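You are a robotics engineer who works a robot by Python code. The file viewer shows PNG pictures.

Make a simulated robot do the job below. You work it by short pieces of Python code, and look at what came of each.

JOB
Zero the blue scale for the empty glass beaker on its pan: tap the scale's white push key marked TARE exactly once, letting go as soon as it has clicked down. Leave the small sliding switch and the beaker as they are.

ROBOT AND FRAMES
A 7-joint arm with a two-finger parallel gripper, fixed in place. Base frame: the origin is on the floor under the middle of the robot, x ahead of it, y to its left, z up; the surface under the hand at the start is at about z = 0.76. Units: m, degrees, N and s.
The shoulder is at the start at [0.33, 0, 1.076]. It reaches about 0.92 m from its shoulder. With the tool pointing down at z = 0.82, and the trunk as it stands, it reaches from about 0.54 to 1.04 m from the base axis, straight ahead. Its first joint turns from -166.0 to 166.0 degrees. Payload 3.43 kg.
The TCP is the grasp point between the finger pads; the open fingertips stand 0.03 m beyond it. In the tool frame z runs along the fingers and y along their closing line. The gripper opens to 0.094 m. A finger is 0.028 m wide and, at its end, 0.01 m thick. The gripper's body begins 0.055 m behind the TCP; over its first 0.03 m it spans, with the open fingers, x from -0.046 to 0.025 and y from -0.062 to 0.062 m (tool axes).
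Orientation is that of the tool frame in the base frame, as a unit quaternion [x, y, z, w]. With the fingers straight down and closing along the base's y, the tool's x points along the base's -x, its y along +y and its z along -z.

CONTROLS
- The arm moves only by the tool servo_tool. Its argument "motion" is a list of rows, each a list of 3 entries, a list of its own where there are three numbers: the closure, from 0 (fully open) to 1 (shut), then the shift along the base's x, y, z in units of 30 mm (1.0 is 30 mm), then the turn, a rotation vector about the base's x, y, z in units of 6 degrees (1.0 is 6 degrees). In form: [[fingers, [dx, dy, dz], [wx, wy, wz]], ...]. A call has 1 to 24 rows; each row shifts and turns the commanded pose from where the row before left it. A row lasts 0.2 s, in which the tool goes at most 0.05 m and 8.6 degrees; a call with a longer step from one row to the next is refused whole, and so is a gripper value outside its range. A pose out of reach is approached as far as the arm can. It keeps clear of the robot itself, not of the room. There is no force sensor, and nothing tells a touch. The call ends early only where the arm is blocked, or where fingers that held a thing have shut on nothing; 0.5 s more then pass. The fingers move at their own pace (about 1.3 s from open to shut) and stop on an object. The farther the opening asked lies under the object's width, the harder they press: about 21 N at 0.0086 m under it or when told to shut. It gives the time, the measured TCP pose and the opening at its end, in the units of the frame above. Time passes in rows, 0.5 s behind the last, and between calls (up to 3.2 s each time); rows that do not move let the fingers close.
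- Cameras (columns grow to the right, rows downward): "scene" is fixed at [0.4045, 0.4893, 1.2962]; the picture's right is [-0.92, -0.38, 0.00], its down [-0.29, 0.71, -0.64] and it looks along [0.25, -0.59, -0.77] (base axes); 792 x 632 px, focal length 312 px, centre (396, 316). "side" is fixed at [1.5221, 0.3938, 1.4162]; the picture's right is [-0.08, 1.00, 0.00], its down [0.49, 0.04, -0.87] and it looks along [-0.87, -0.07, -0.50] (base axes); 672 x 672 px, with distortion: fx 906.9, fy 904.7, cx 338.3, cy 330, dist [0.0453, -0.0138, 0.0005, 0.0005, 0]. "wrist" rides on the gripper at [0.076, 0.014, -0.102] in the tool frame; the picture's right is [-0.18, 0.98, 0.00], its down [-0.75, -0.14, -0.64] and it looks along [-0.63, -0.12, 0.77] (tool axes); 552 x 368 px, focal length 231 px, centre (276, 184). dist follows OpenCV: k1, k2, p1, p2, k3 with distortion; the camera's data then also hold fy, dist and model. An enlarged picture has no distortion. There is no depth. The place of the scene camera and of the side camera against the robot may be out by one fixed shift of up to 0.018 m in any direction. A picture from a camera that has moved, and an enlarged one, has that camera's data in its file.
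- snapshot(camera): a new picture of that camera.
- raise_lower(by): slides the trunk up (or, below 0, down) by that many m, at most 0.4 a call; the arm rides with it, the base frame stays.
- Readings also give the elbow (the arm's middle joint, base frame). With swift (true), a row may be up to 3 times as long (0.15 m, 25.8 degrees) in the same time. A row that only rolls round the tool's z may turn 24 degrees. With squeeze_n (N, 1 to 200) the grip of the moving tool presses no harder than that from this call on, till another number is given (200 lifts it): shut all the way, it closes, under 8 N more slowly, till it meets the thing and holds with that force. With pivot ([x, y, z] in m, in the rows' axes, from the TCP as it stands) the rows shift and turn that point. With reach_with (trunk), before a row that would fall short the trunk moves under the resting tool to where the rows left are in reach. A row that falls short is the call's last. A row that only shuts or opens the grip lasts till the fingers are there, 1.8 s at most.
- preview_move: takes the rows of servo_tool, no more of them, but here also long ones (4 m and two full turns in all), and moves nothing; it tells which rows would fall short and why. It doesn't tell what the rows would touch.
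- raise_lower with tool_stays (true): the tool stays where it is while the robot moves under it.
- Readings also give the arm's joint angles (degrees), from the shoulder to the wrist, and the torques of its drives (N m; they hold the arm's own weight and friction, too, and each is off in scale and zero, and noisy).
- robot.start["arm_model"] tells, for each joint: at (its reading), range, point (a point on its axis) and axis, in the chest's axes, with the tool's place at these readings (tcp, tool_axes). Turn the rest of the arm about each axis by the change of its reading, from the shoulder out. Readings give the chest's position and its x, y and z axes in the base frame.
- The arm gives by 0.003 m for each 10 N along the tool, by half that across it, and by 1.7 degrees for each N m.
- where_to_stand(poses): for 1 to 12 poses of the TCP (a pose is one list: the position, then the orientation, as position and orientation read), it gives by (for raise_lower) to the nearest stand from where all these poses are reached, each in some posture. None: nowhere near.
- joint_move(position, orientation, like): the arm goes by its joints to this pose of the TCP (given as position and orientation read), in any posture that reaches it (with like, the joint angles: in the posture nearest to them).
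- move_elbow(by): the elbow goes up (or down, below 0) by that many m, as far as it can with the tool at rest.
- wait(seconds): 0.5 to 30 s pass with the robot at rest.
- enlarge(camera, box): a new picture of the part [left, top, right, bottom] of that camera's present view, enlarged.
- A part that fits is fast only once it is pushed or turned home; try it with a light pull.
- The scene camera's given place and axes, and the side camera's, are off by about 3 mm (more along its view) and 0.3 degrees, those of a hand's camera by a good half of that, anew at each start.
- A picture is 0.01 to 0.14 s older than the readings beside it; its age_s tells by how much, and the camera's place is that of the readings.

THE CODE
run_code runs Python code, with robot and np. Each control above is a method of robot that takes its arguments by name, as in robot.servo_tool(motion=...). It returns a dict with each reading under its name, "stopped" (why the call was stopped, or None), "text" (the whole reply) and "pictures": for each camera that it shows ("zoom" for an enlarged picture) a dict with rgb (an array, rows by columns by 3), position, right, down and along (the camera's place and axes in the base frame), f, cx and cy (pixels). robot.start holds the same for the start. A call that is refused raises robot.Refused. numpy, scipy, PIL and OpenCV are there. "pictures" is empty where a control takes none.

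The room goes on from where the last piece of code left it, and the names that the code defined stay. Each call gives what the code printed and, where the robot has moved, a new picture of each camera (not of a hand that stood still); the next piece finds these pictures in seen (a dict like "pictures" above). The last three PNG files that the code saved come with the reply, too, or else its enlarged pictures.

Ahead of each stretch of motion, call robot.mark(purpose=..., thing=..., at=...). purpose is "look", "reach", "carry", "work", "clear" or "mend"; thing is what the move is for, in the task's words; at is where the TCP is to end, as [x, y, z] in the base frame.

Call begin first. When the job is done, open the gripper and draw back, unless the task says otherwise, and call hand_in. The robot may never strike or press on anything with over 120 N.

Request:
begin()

```text
The code runs in /workdir/runs/start0.
clock: 0.0
position: [0.6417, 0.1285, 1.0467]
orientation: [0.0, 1.0, 0.0, 0.0]
width: 0.094
joint angles: [36.6, 100.2, -67.5, 116.5, -70.3, 104.9, -95.4]
joint torques: [-0.56, 17.03, 8.47, -3.37, 0.68, 0.06, -0.02]
elbow: [0.6422, -0.1871, 1.1518]
trunk travel left (down, up): [-0.271, 0.339]
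chest position: [0.3311, 0.0001, 1.0751]
chest axes: [[1.0, -0.0002, -0.0002], [0.0002, 1.0, 0.0], [0.0002, 0.0, 1.0]]
at 0 s; pictures: scene, wrist, side
```

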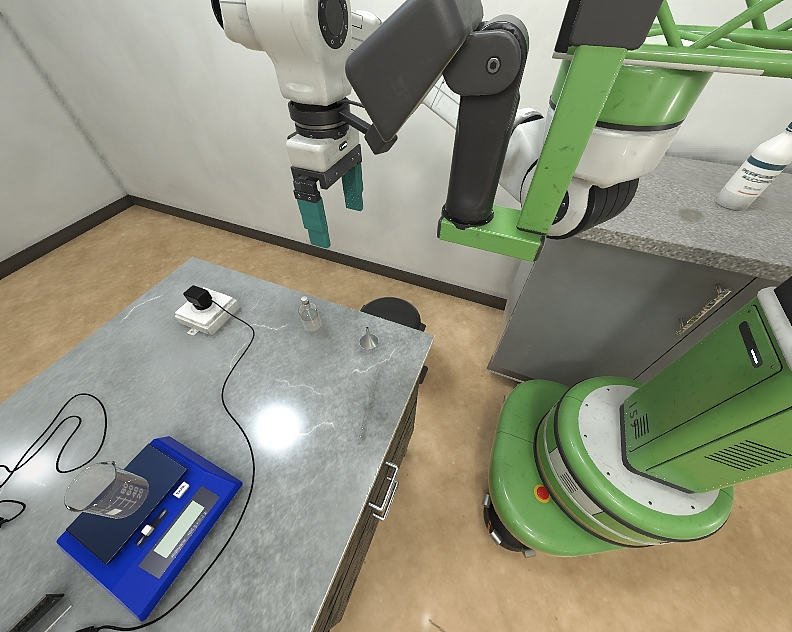

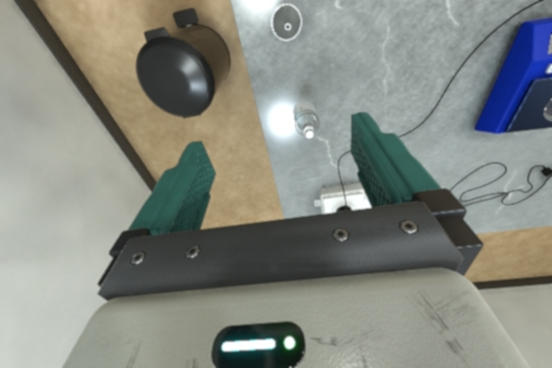

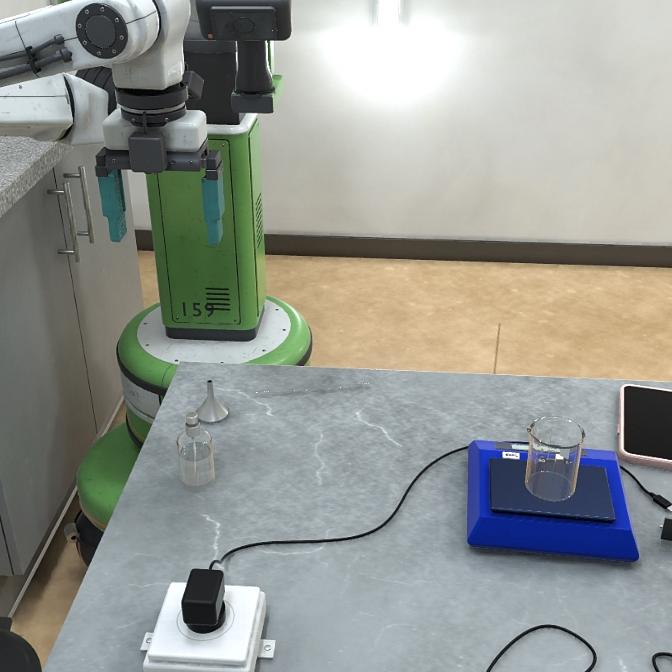

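```python
from PIL import Image
a=robot.enlarge(camera="scene",box=[130,450,240,560])
b=robot.enlarge(camera="side",box=[470,410,590,510])
c=robot.enlarge(camera="scene",box=[40,420,260,630])
for n,r in zip("abc",(a,b,c)):
    p=r['pictures']['zoom']
    print({k:v for k,v in p.items() if k!='rgb'},p['rgb'].shape)
    Image.fromarray(p['rgb']).save(n+'.png')
print(robot.start.keys()); print(robot.start['arm_model'])
for k,p in robot.start['pictures'].items(): print(k,{k:v for k,v in p.items() if k!='rgb'})
```

```text
{'position': array([0.4045, 0.4893, 1.2962]), 'right': array([-0.9231, -0.3844,  0.    ]), 'down': array([-0.2942,  0.7063, -0.6439]), 'along': array([ 0.2475, -0.5944, -0.7651]), 'f': 1789.5, 'cx': 1608.3, 'cy': -769.9, 'age_s': 0.083} (632, 792, 3)
{'position': array([1.5221, 0.3938, 1.4162]), 'right': array([-0.0795,  0.9968,  0.    ]), 'down': array([ 0.4947,  0.0394, -0.8682]), 'along': array([-0.8654, -0.069 , -0.4963]), 'f': 5103.5, 'cx': -738.8, 'cy': -395.0, 'age_s': 0.098} (672, 672, 3)
{'position': array([0.4045, 0.4893, 1.2962]), 'right': array([-0.9231, -0.3844,  0.    ]), 'down': array([-0.2942,  0.7063, -0.6439]), 'along': array([ 0.2475, -0.5944, -0.7651]), 'f': 937.4, 'cx': 1136.3, 'cy': -313.0, 'age_s': 0.083} (632, 792, 3)
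dict_keys(['stopped', 'text', 'clock', 'position', 'orientation', 'width', 'joint angles', 'joint torques', 'elbow', 'trunk travel left (down, up)', 'chest position', 'chest axes', 'pictures', 'arm_model'])
{'at': [36.57, 100.17, -67.49, 116.53, -70.26, 104.95, -95.41], 'range': [[-164.0, 164.0], [-66.0, 124.0], [-147.0, 147.0], [2.0, 147.0], [-164.0, 164.0], [-115.0, 115.0], [-172.0, 172.0]], 'point': [[-0.0002, 0.0, 0.1003], [-0.0002, 0.0, 0.0003], [0.0878, -0.0653, 0.02], [0.3117, -0.1882, 0.08], [0.3561, -0.0936, 0.1195], [0.312, 0.1277, 0.1772], [0.312, 0.1277, 0.1072]], 'axis': [[0.0002, 0.0, -1.0], [-0.5958, -0.8031, -0.0001], [0.7904, -0.5865, 0.1768], [-0.3594, -0.2103, 0.9092], [0.0907, 0.9618, 0.2583], [-0.9956, 0.094, -0.0002], [0.0003, 0.0004, -1.0]], 'slides': [False, False, False, False, False, False, False], 'tcp': [0.3121, 0.1278, -0.0278], 'tool_axes': [[-1.0, -0.0003, -0.0003], [-0.0003, 1.0, 0.0004], [0.0003, 0.0004, -1.0]]}
scene {'position': array([0.4045, 0.4893, 1.2962]), 'right': array([-0.9231, -0.3844,  0.    ]), 'down': array([-0.2942,  0.7063, -0.6439]), 'along': array([ 0.2475, -0.5944, -0.7651]), 'f': 311.5, 'cx': 396.0, 'cy': 316.0, 'age_s': 0.083}
wrist {'position': array([0.5655, 0.1425, 1.1511]), 'right': array([0.1842, 0.9829, 0.0022]), 'down': array([ 0.7536, -0.1426,  0.6417]), 'along': array([ 0.6309, -0.1165, -0.767 ]), 'f': 230.6, 'cx': 276.0, 'cy': 184.0, 'age_s': 0.021}
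side {'position': array([1.5221, 0.3938, 1.4162]), 'right': array([-0.0795,  0.9968,  0.    ]), 'down': array([ 0.4947,  0.0394, -0.8682]), 'along': array([-0.8654, -0.069 , -0.4963]), 'f': 906.9, 'cx': 338.3, 'cy': 330.0, 'fy': 904.7, 'dist': array([ 0.0453, -0.0138,  0.0005,  0.0005,  0.    ]), 'model': 'radial', 'age_s': 0.098}
at 0 s; pictures: a.png, b.png, c.png
```

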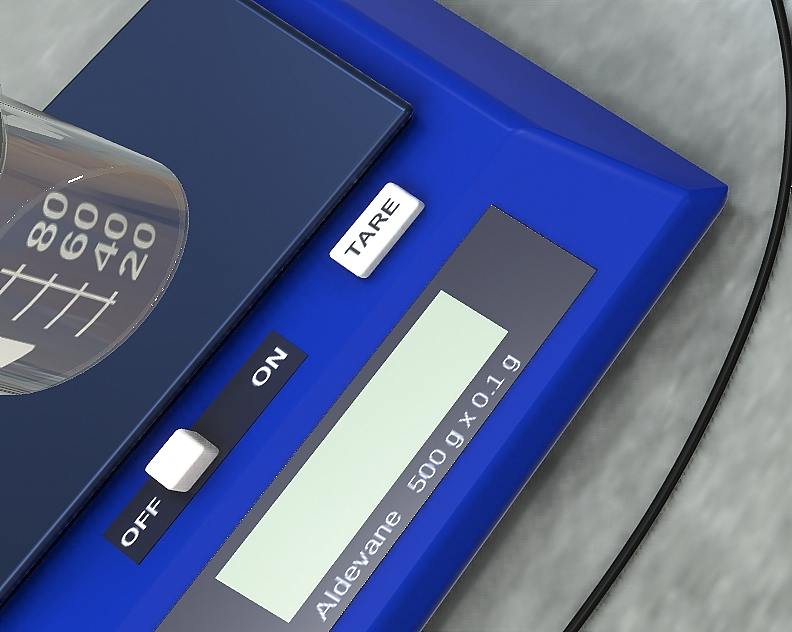

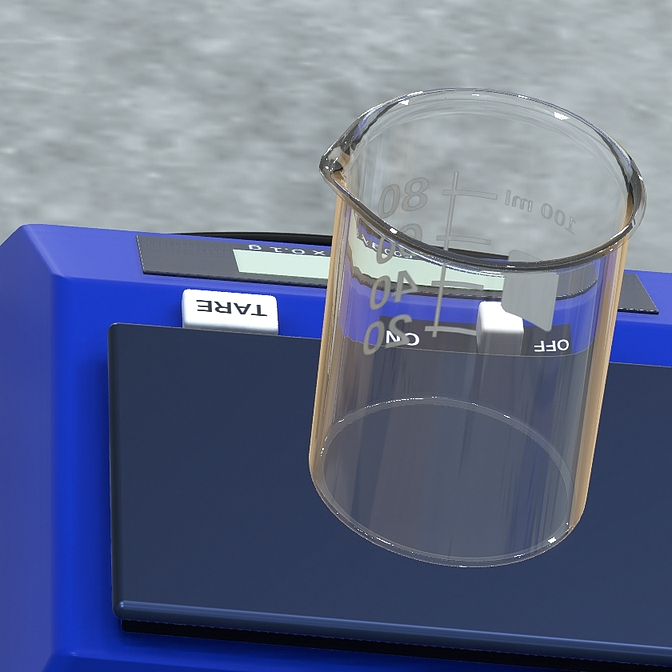

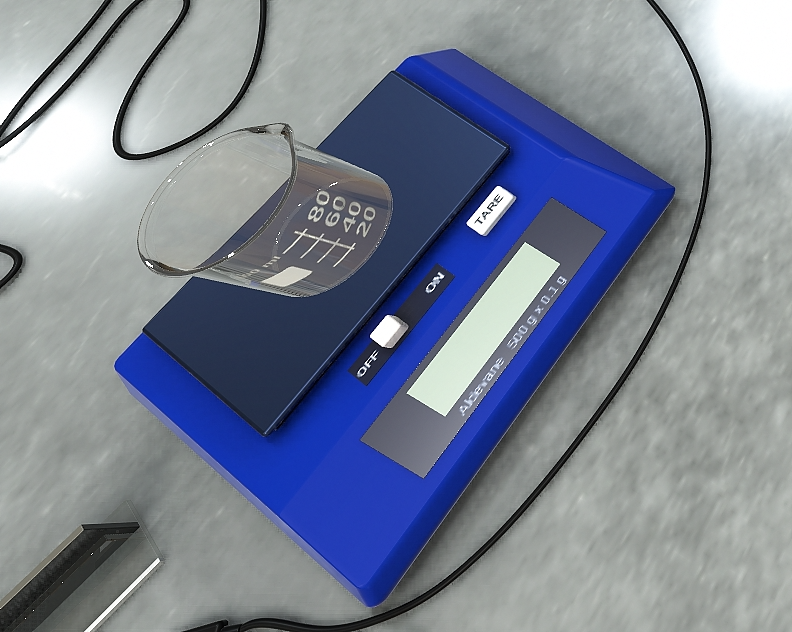

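```python
A=a['pictures']['zoom'];B=b['pictures']['zoom'];C=c['pictures']['zoom']
def ray(p,u,v):
    d=p['along']+p['right']*(u-p['cx'])/p['f']+p['down']*(v-p['cy'])/p.get('fy',p['f'])
    return np.array(p['position']),d/np.linalg.norm(d)
def tri(*obs):
    M=np.zeros((3,3));r=np.zeros(3);R=[]
    for o in obs:
        o_,d=ray(*o);P=np.eye(3)-np.outer(d,d);M+=P;r+=P@o_;R.append((P,o_))
    x=np.linalg.solve(M,r)
    return x.round(4),[round(float(np.linalg.norm(P@(x-o))),4) for P,o in R]
def proj(p,x):
    d=np.array(x)-p['position'];z=d@p['along']
    return np.array([p['cx']+p['f']*(d@p['right'])/z,p['cy']+p.get('fy',p['f'])*(d@p['down'])/z])
def onz(p,u,v,z):
    o,d=ray(p,u,v);return o+d*(z-o[2])/d[2]
print('key',tri((A,373,228),(B,231,308)))
print('pan corner',tri((A,410,110),(B,112,325)))
print('pan far corner',tri((C,393,72),(B,117,607)))
print('slider',tri((A,175,457),(B,500,312)))
print('spout',tri((C,287,126),(B,322,167)))
print('disp corner',tri((A,596,270),(B,137,235)), tri((A,493,205),(B,143,274)))
d=robot.enlarge(camera="scene",box=[280,160,390,260])
e=robot.enlarge(camera="side",box=[85,130,245,260])
f=robot.enlarge(camera="wrist",box=[420,0,552,150])
for n,r in zip("def",(d,e,f)):
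    p=r['pictures']['zoom']
    Image.fromarray(p['rgb']).save(n+'.png')
D=d['pictures']['zoom'];E=e['pictures']['zoom'];F=f['pictures']['zoom']
```

```text
key (array([0.7183, 0.5179, 0.8068]), [0.0004, 0.0004])
pan corner (array([0.729 , 0.4942, 0.8094]), [0.0003, 0.0003])
pan far corner (array([0.8106, 0.4899, 0.8093]), [0.0003, 0.0003])
slider (array([0.7205, 0.569 , 0.8106]), [0.0001, 0.0001])
spout (array([0.7733, 0.5225, 0.8805]), [0.0003, 0.0003])
disp corner (array([0.6713, 0.5046, 0.7885]), [0.0004, 0.0004]) (array([0.6993, 0.503 , 0.7997]), [0.0003, 0.0003])
at 0 s; pictures: d.png, e.png, f.png
```

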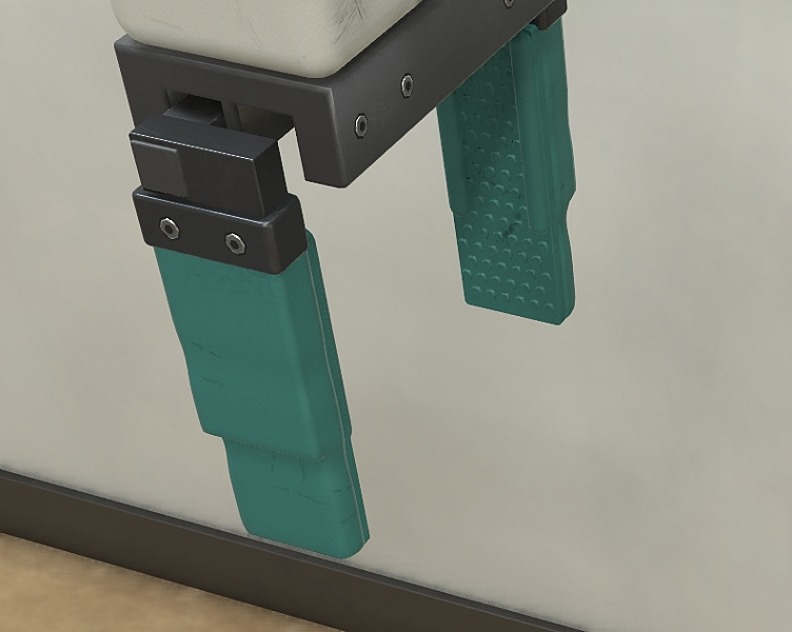

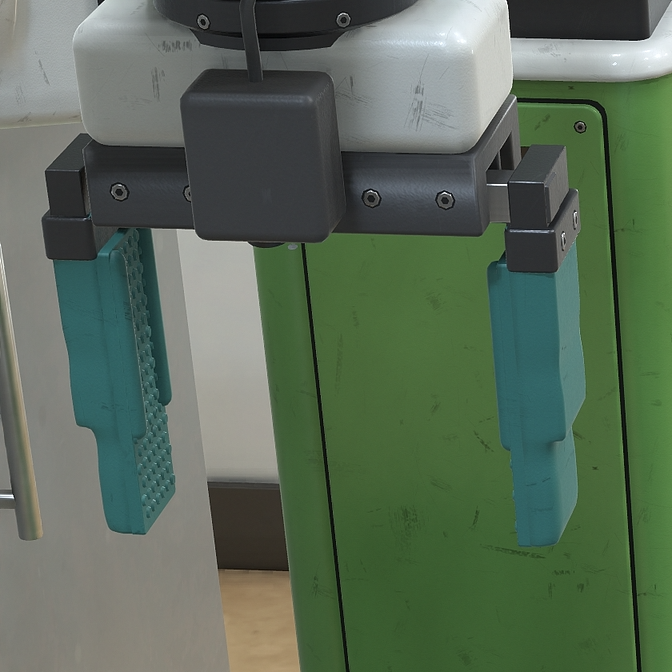

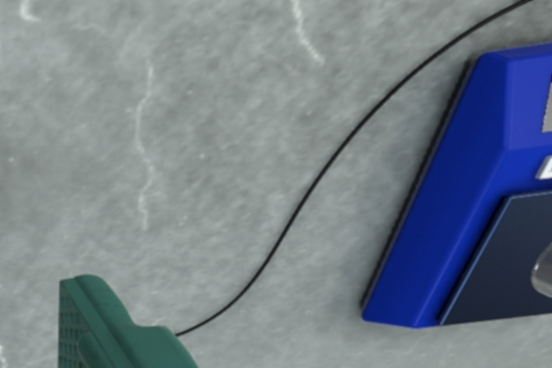

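```python
p1=tri((D,466,303),(E,146,534));p2=tri((D,560,324),(E,175,493))
print(p1,p2,(p1[0]+p2[0])/2 - np.array([0.6417,0.0815,1.0167]))
print('left finger outer',tri((D,248,535),(E,555,545)),tri((D,348,558),(E,577,503)))
print('screws',tri((D,169,228),(E,564,241)),tri((D,235,244),(E,576,220)))
# wrist view of pan corners
for nm,x,uv in [('near',[0.729,0.4942,0.8094],(509,196)),('far',[0.8106,0.4899,0.8093],(440,322))]:
    o,d_=ray(F,*uv);x=np.array(x);print(nm,proj(F,x),uv,(o+d_*((x-o)@d_)-x).round(4))
print('left step',tri((D,203,431),(E,563,440)),tri((D,320,461),(E,585,397)))
# key corners
for uv in [(388,181),(421,202),(362,277),(329,255)]: print(onz(A,*uv,0.8068).round(4))
for uv in [(184,290),(276,295),(277,320),(183,315)]: print(onz(B,*uv,0.8068).round(4))
# beaker rim
for uv in [(138,240),(175,275),(250,250),(294,175),(240,130),(170,170)]: print(onz(C,*uv,0.8805).round(4))
for uv in [(470,90),(645,205),(510,268),(345,140)]: print(onz(B,*uv,0.8805).round(4))
print('pan',onz(C,268,435,0.8094),onz(C,143,331,0.8094))
```

```text
(array([0.6588, 0.0921, 1.0189]), [0.0005, 0.0005]) (array([0.6319, 0.0917, 1.0187]), [0.0008, 0.0008]) [0.00365 0.0104  0.0021 ]
left finger outer (array([0.6581, 0.1968, 1.019 ]), [0.0001, 0.0001]) (array([0.632 , 0.1968, 1.0195]), [0.0008, 0.0008])
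screws (array([0.6532, 0.2031, 1.0975]), [0.0004, 0.0004]) (array([0.6381, 0.2031, 1.0974]), [0.0004, 0.0004])
near [529.08744471 196.37528002] (509, 196) [ 0.0003 -0.0058 -0.0057]
far [454.82753695 324.90280165] (440, 322) [-0.0004 -0.0053 -0.0054]
left step (array([0.6598, 0.2009, 1.0484]), [0.0004, 0.0004]) (array([0.6309, 0.2007, 1.0481]), [0.0006, 0.0006])
[0.723  0.5083 0.8068]
[0.7119 0.5087 0.8068]
[0.7124 0.5264 0.8068]
[0.7234 0.526  0.8068]
[0.7133 0.5097 0.8068]
[0.7135 0.5274 0.8068]
[0.7214 0.5269 0.8068]
[0.7213 0.5089 0.8068]
[0.7883 0.5734 0.8805]
[0.7635 0.5757 0.8805]
[0.745  0.559  0.8805]
[0.7535 0.5341 0.8805]
[0.7898 0.5309 0.8805]
[0.8015 0.5521 0.8805]
[0.7472 0.5519 0.8805]
[0.7801 0.5781 0.8805]
[0.8004 0.5521 0.8805]
[0.7647 0.5277 0.8805]
pan [0.7348175  0.61310577 0.8094    ] [0.81714546 0.60950421 0.8094    ]
at 0 s; pictures: none, as the robot has not moved
```

```python
print('deck',tri((A,308,355),(B,383,316)),tri((A,137,565),(B,570,325)),tri((A,270,367),(B,403,339)),tri((A,141,523),(B,551,346)))
S=np.array([0.0035,0.0107,0.002])
key=np.array([0.7177,0.5174,0.8068])-S
start=np.array(robot.start['position'])
hover=key+np.array([-0.008,0,0.03+0.025])
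def path(p0,p1,n):
    c1=p0+np.array([0.01,0.15,-0.02]);c2=p1+np.array([-0.03,-0.03,0.13])
    s=np.linspace(0,1,n+1);t=(0.5-0.5*np.cos(np.pi*s))[:,None]
    return (1-t)**3*p0+3*(1-t)**2*t*c1+3*(1-t)*t**2*c2+t**3*p1
P=path(start,hover,18);print(P.round(3),np.linalg.norm(np.diff(P,axis=0),axis=1).max())
rows=[[min(1.0,(i+1)/8),(dp/0.03).tolist(),[0,0,0]] for i,dp in enumerate(np.diff(P,axis=0))]
print(robot.preview_move(motion=rows+[[1,[0,0,-1.1],[0,0,0]]])['text'])
```

```text
deck (array([0.714 , 0.546 , 0.8031]), [0.0023, 0.0023]) (array([0.7149, 0.5856, 0.8044]), [0.0018, 0.0018]) (array([0.7203, 0.5502, 0.8027]), [0.0013, 0.0013]) (array([0.7212, 0.5806, 0.8038]), [0.0011, 0.0011])
[[0.642 0.128 1.047]
 [0.642 0.132 1.046]
 [0.643 0.142 1.045]
 [0.644 0.159 1.042]
 [0.646 0.183 1.039]
 [0.648 0.212 1.034]
 [0.652 0.247 1.027]
 [0.656 0.284 1.019]
 [0.661 0.324 1.008]
 [0.666 0.363 0.994]
 [0.672 0.399 0.979]
 [0.679 0.43  0.961]
 [0.685 0.456 0.941]
 [0.691 0.476 0.921]
 [0.696 0.49  0.902]
 [0.7   0.498 0.885]
 [0.704 0.504 0.871]
 [0.706 0.506 0.863]
 [0.706 0.507 0.86 ]] 0.04136995017331134
every row is in reach
at 0 s; pictures: scene, wrist, side
```

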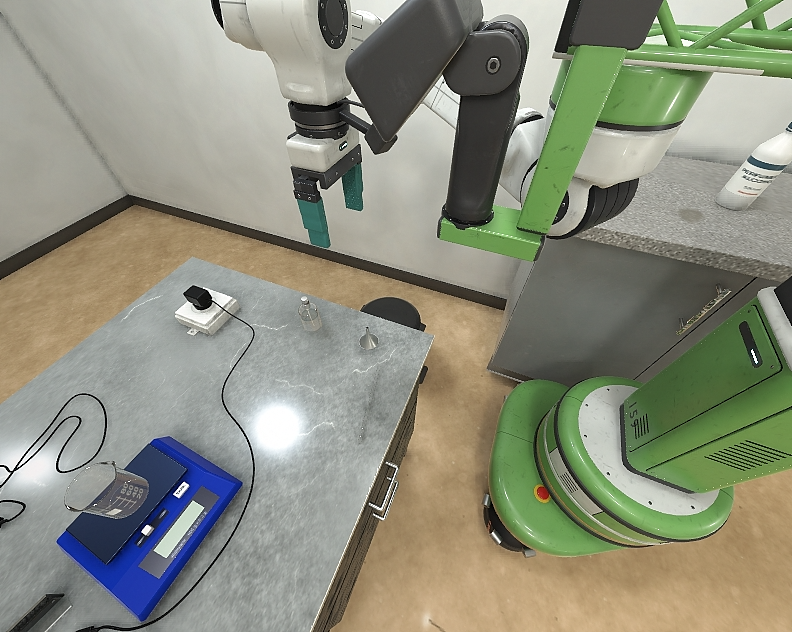

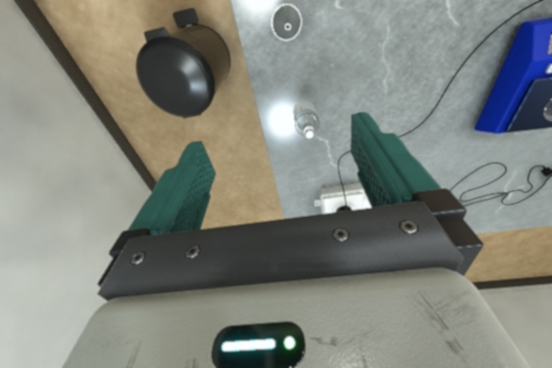

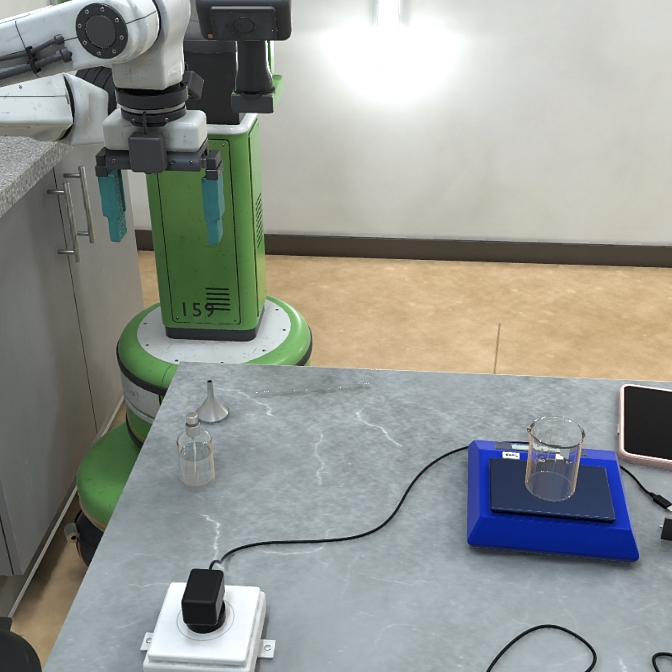

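```python
hover=key+np.array([-0.007,0,0.03+0.018])
P=path(start,hover,18)
rows=[[min(1.0,(i+1)/8),(dp/0.03).tolist(),[0,0,0]] for i,dp in enumerate(np.diff(P,axis=0))]
robot.mark(purpose="reach",thing="white push key marked TARE",at=hover.tolist())
r=robot.servo_tool(motion=rows);print(hover,r['text'])
g=robot.enlarge(camera="scene",box=[130,430,240,540])
h=robot.enlarge(camera="side",box=[450,350,600,500])
i_=robot.enlarge(camera="wrist",box=[190,60,400,200])
for n,rr in zip("ghi",(g,h,i_)):
    Image.fromarray(rr['pictures']['zoom']['rgb']).save(n+'.png')
G=g['pictures']['zoom'];H=h['pictures']['zoom'];I=i_['pictures']['zoom']
```

```text
[0.7072 0.5067 0.8528] clock: 4.1
position: [0.7089, 0.5042, 0.8536]
orientation: [0.0, 1.0, -0.001, 0.0]
width: 0.0
joint angles: [-23.1, 91.1, -96.1, 53.6, -85.5, 85.8, -103.5]
joint torques: [-0.24, 26.54, 8.6, -1.26, 0.66, 0.03, 0.04]
elbow: [0.6556, 0.1796, 1.0813]
joints allow a turn about the tool's z of: [270.0, -60.0]
trunk travel left (down, up): [-0.271, 0.339]
chest position: [0.3301, -0.0006, 1.0761]
chest axes: [[1.0, 0.0, -0.0002], [0.0, 1.0, -0.0001], [0.0002, 0.0001, 1.0]]
at 4 s; pictures: scene, wrist, side, g.png, h.png, i.png
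```

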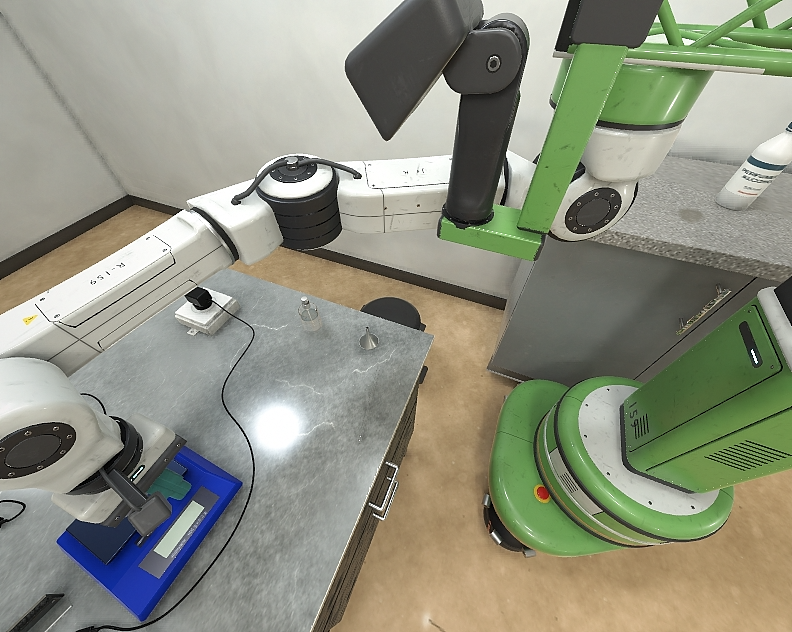

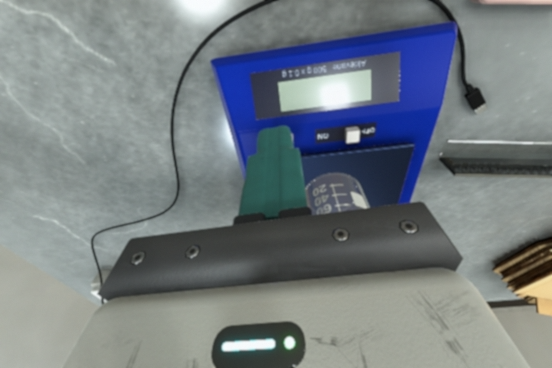

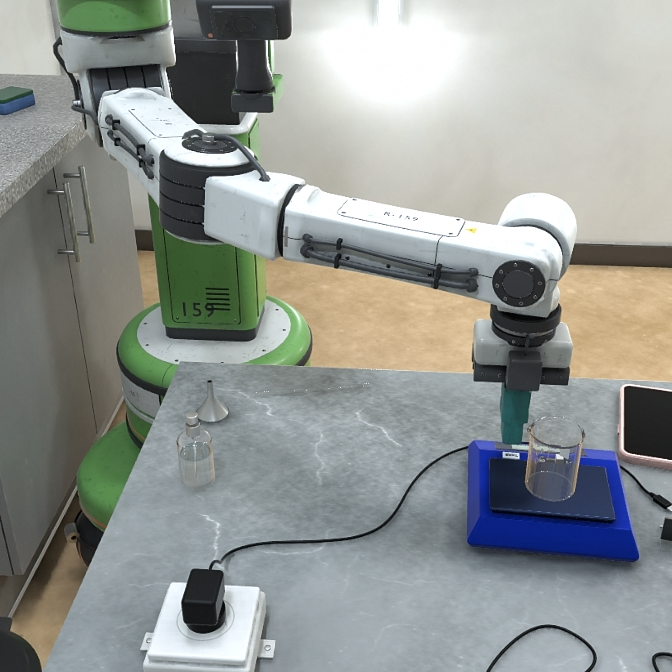

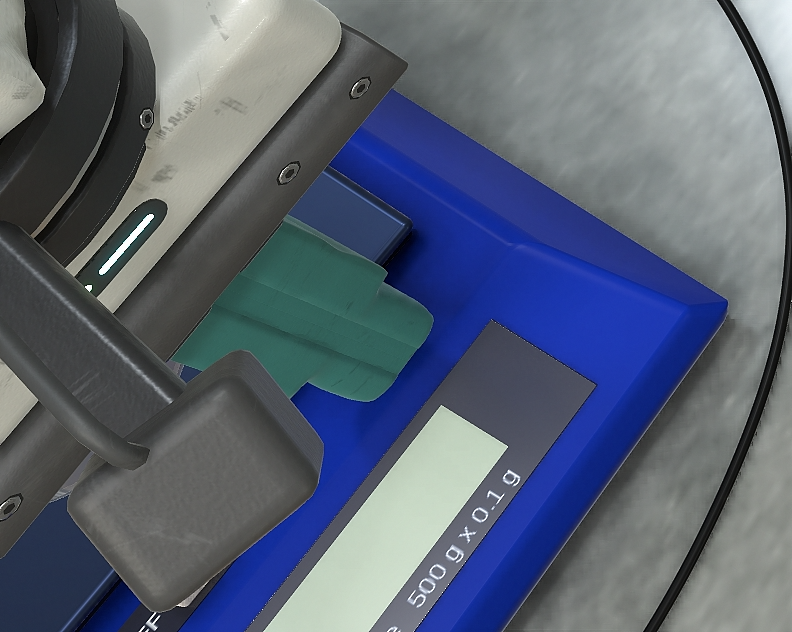

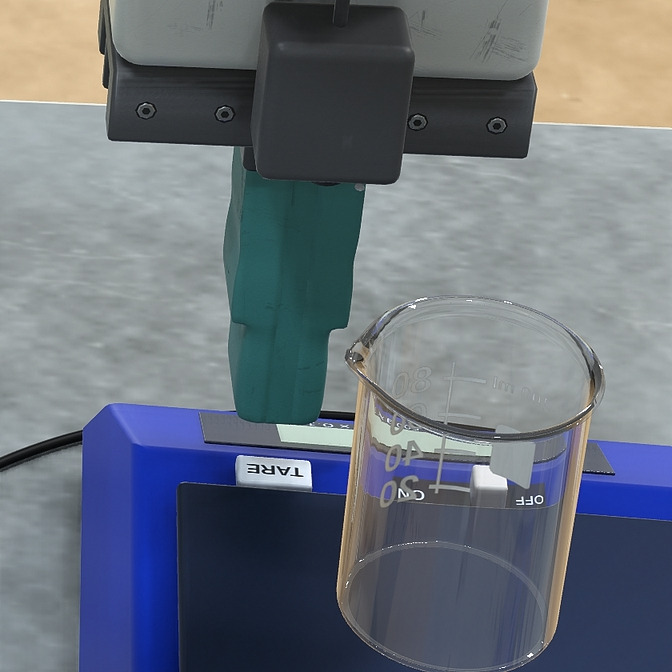

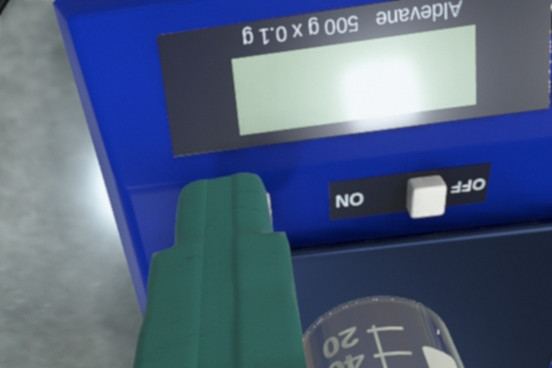

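```python
from scipy.optimize import least_squares
def fit(w):
    f=lambda x:np.r_[proj(H,x+[w,0,0])-(279,423),proj(G,x-[w,0,0])-(411,364)]
    s=least_squares(f,np.array([0.71,0.517,0.825]));return s.x.round(4),s.fun.round(1)
print(fit(0.0135),fit(0.013))
print('key in H',proj(H,key+S),'key in G',proj(G,key+S))
# box bottom front edge
def onx(p,u,v,x):
    o,d=ray(p,u,v);return (o+d*(x-o[0])/d[0]).round(4)
x0=fit(0.0135)[0][0]
print('box',onx(H,400,183,x0+0.046),onx(H,256,178,x0+0.046),'rail',onx(H,528,158,x0+0.025),'lens',onx(H,325,186,x0+0.04))
# deck via wrist + scene
A2=dict(A);A2['position']=A['position']-S
B2=dict(B);B2['position']=B['position']-S
print('ON',tri((A2,270,367),(I,350,200)),'OFF',tri((A2,141,523),(I,468,185)))
print('disp corner',tri((A2,493,205),(I,175,157)),tri((A2,493,205),(B2,143,274)),tri((B2,143,274),(I,175,157)))
print('ON side+wrist',tri((B2,403,339),(I,350,200)),tri((B2,551,346),(I,468,185)))
print('slider',tri((B2,500,312),(I,428,200)))
z=robot.enlarge(camera="side",box=[480,415,550,485]);Z=z['pictures']['zoom']
```

```text
(array([0.709 , 0.5168, 0.8242]), array([-2.7,  0. , -1.2,  1.6])) (array([0.7088, 0.5168, 0.8237]), array([-2.9,  0. , -1.3,  1.7]))
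key in H [270.52975568 468.73775412] key in G [375.22617598 343.36154031]
box [0.755  0.5327 0.9156] [0.755  0.501  0.9153] rail [0.734  0.5643 0.9102] lens [0.749  0.5173 0.91  ]
ON (array([0.7348, 0.5415, 0.7722]), [0.0001, 0.0001]) OFF (array([0.7238, 0.5728, 0.7933]), [0.0004, 0.0004])
disp corner (array([0.6988, 0.4915, 0.7942]), [0.001, 0.001]) (array([0.6958, 0.4923, 0.7977]), [0.0003, 0.0003]) (array([0.6976, 0.492 , 0.7992]), [0.0004, 0.0004])
ON side+wrist (array([0.7182, 0.5391, 0.8018]), [0.0014, 0.0014]) (array([0.7187, 0.5692, 0.8026]), [0.0007, 0.0007])
slider (array([0.7177, 0.5578, 0.8091]), [0.0003, 0.0003])
at 4 s; pictures: 015_zoom.png
```

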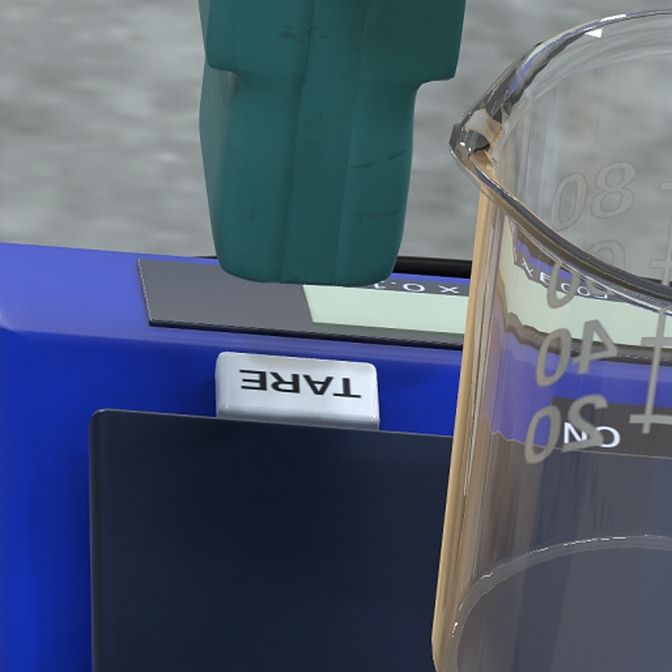

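```python
steps=[(0.7,0.3,-5),(0.8,0.3,-8),(0,0,-5),(0,0,-3),(0,0,-1.5),(0,0,0),(0,0,9),(0,0,13),(0,0,8)]
robot.mark(purpose="work",thing="white push key marked TARE",at=(hover+np.array([0.0015,0.0006,-0.0225])).tolist())
r=robot.servo_tool(motion=[[1,(np.array(s)/30).tolist(),[0,0,0]] for s in steps]);print(r['text'])
g=robot.enlarge(camera="scene",box=[130,450,240,560])
h=robot.enlarge(camera="side",box=[470,410,590,510])
```

```text
clock: 6.4
position: [0.711, 0.5047, 0.8618]
orientation: [0.0, 1.0, 0.0, 0.0]
width: 0.0
joint angles: [-23.1, 91.8, -95.8, 53.2, -85.1, 86.4, -103.9]
joint torques: [-0.63, 26.44, 8.45, -1.25, 0.76, 0.12, -0.06]
elbow: [0.6576, 0.1818, 1.0876]
joints allow a turn about the tool's z of: [280.0, -60.0]
trunk travel left (down, up): [-0.271, 0.339]
chest position: [0.3301, -0.0007, 1.0761]
chest axes: [[1.0, 0.0, -0.0002], [0.0, 1.0, -0.0001], [0.0002, 0.0001, 1.0]]
at 6 s; pictures: scene, wrist, side, 017_zoom.png, 018_zoom.png
```

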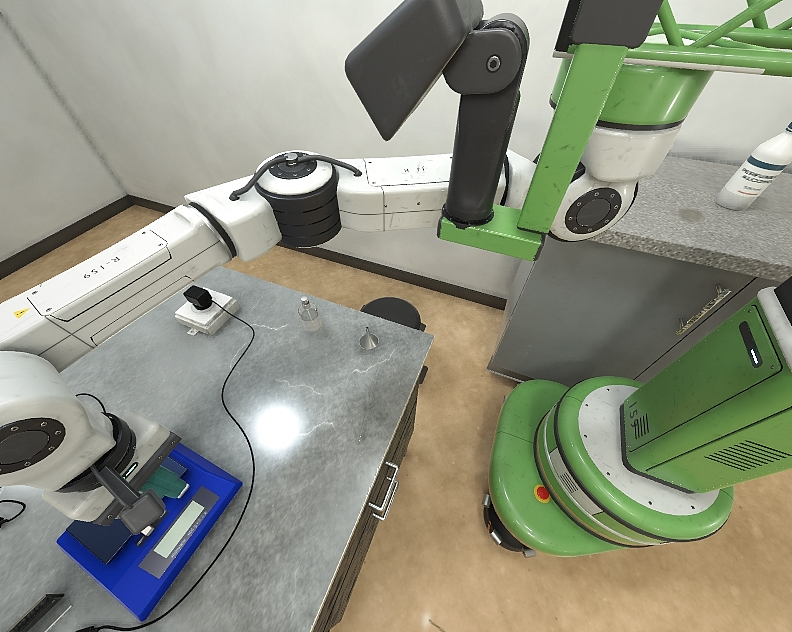

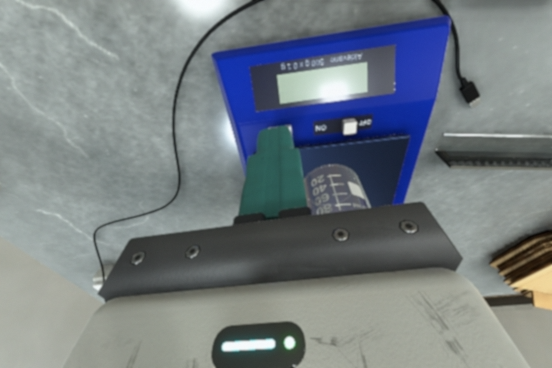

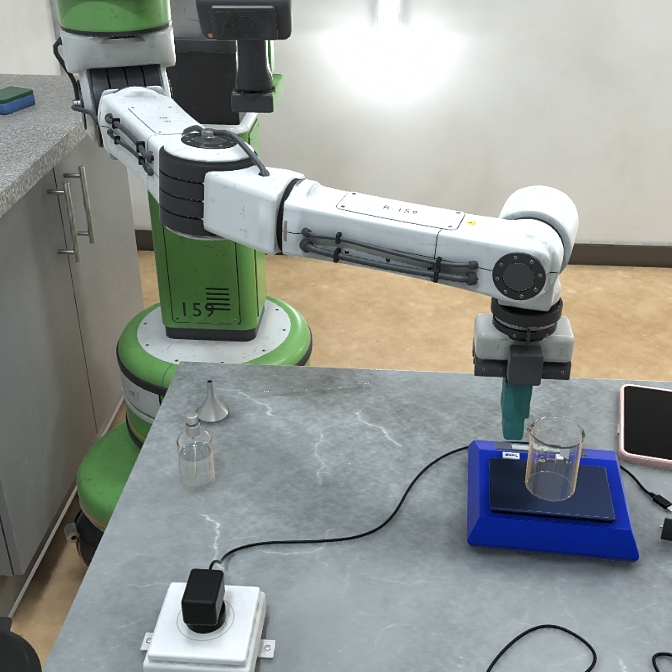

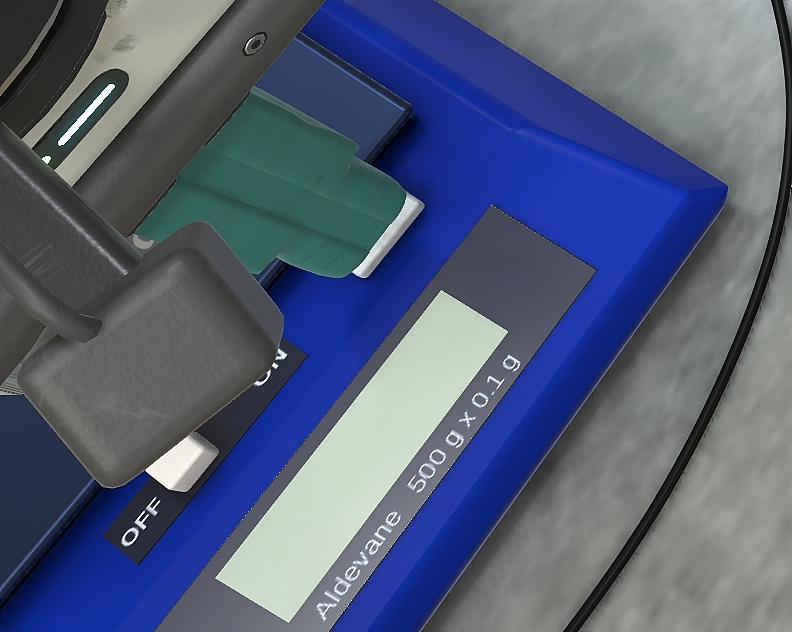

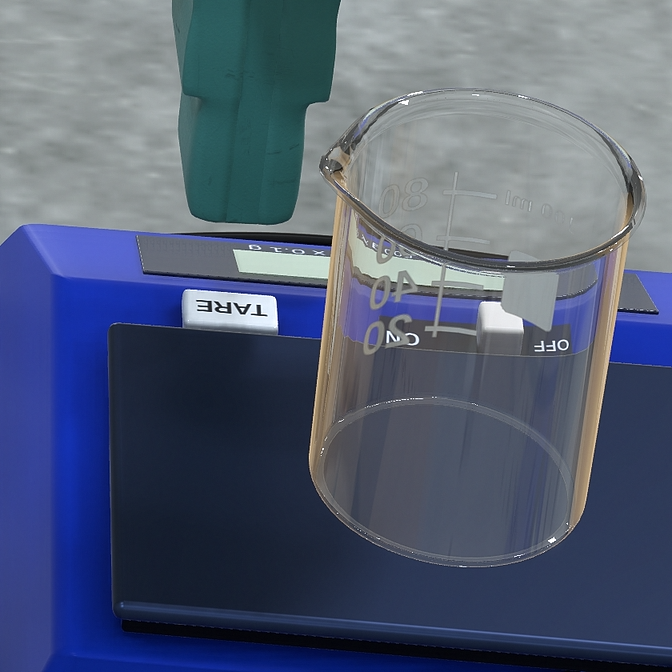

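```python
dv=np.array([-0.05,-0.04,0.11])
s=0.5-0.5*np.cos(np.pi*np.linspace(0,1,9))
cl=[1,1,0.8,0.6,0.4,0.2,0,0]
robot.mark(purpose="clear",thing="white push key marked TARE",at=(np.array(r['position'])+dv).tolist())
r=robot.servo_tool(motion=[[c_,(dv*ds/0.03).tolist(),[0,0,0]] for c_,ds in zip(cl,np.diff(s))]);print(r['text'])
g=robot.enlarge(camera="scene",box=[130,450,240,560])
h=robot.enlarge(camera="side",box=[470,410,590,510])
```

```text
clock: 8.4
position: [0.661, 0.4669, 0.9712]
orientation: [-0.001, 1.0, 0.002, 0.001]
width: 0.094
joint angles: [-16.0, 101.2, -90.1, 70.4, -79.5, 93.4, -93.2]
joint torques: [-0.9, 23.74, 9.46, -2.6, 0.78, 0.15, -0.06]
elbow: [0.6698, 0.1361, 1.1496]
joints allow a turn about the tool's z of: [270.0, -80.0]
trunk travel left (down, up): [-0.271, 0.339]
chest position: [0.3301, -0.0006, 1.0761]
chest axes: [[1.0, 0.0, -0.0002], [0.0, 1.0, -0.0001], [0.0002, 0.0001, 1.0]]
at 8 s; pictures: scene, wrist, side, 021_zoom.png, 022_zoom.png
```

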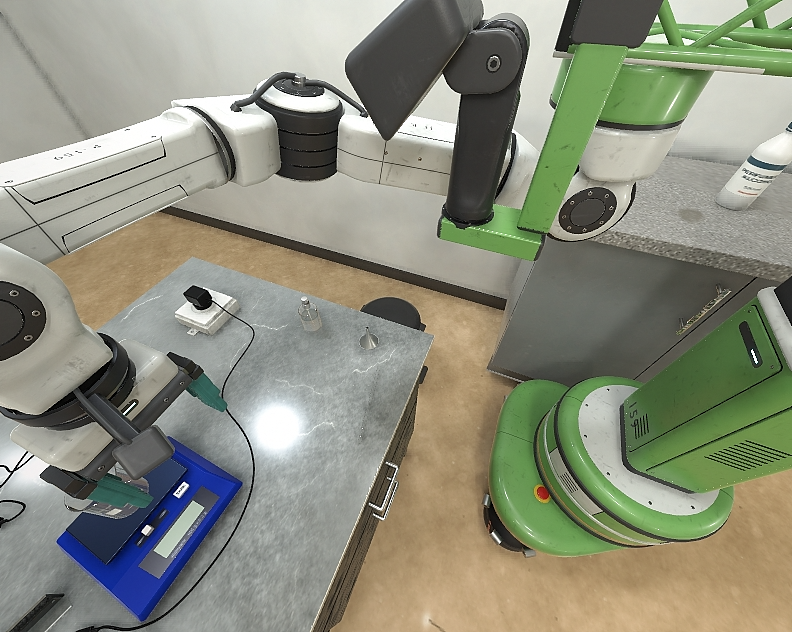

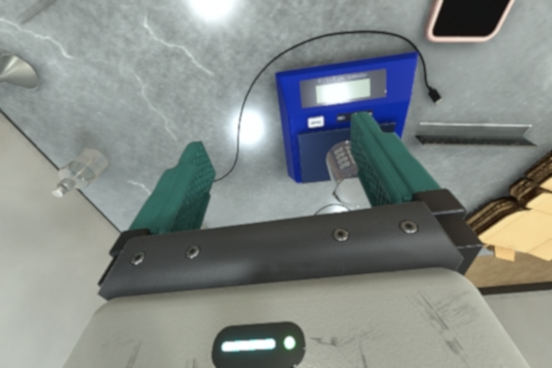

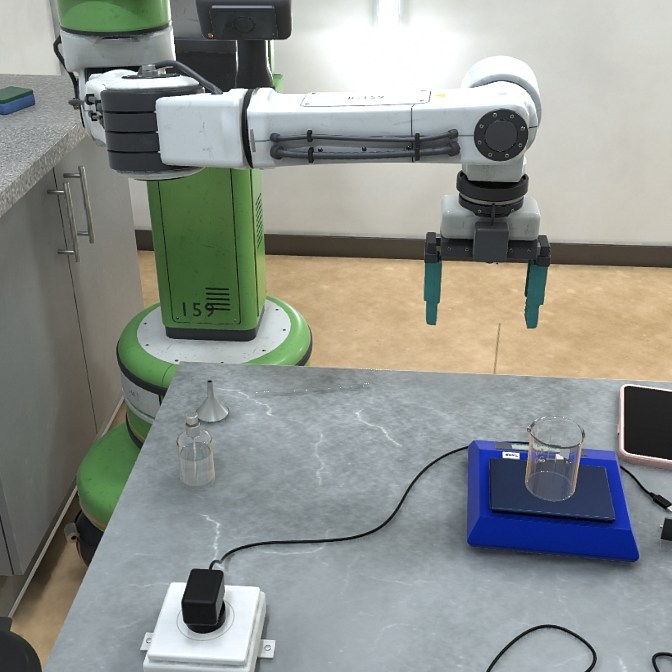

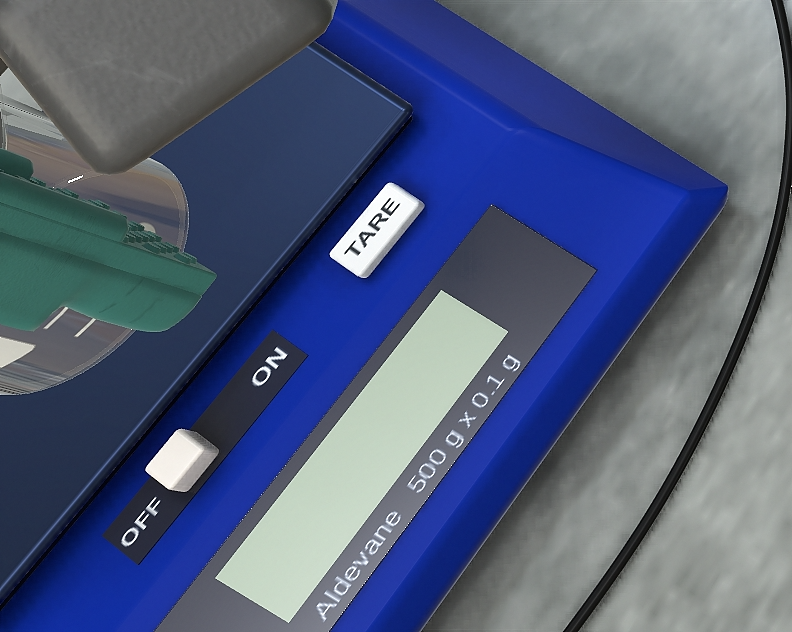

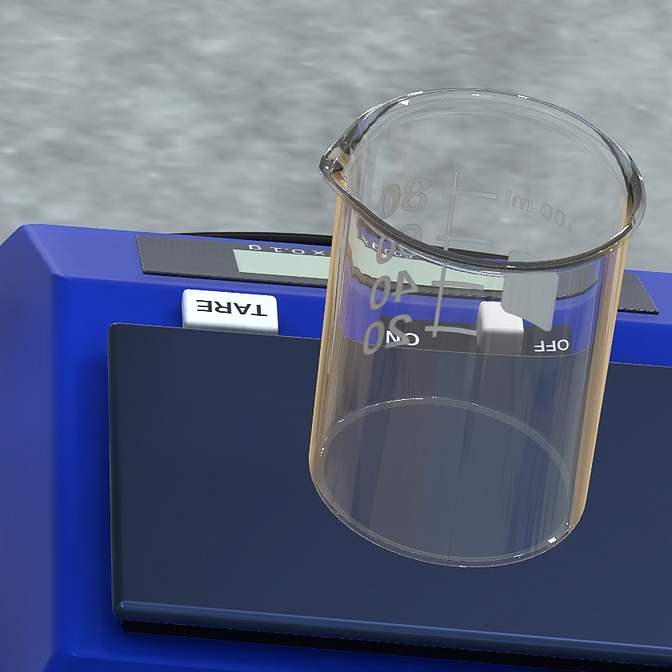

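Request:
hand_in()

```text
Handed in.
```

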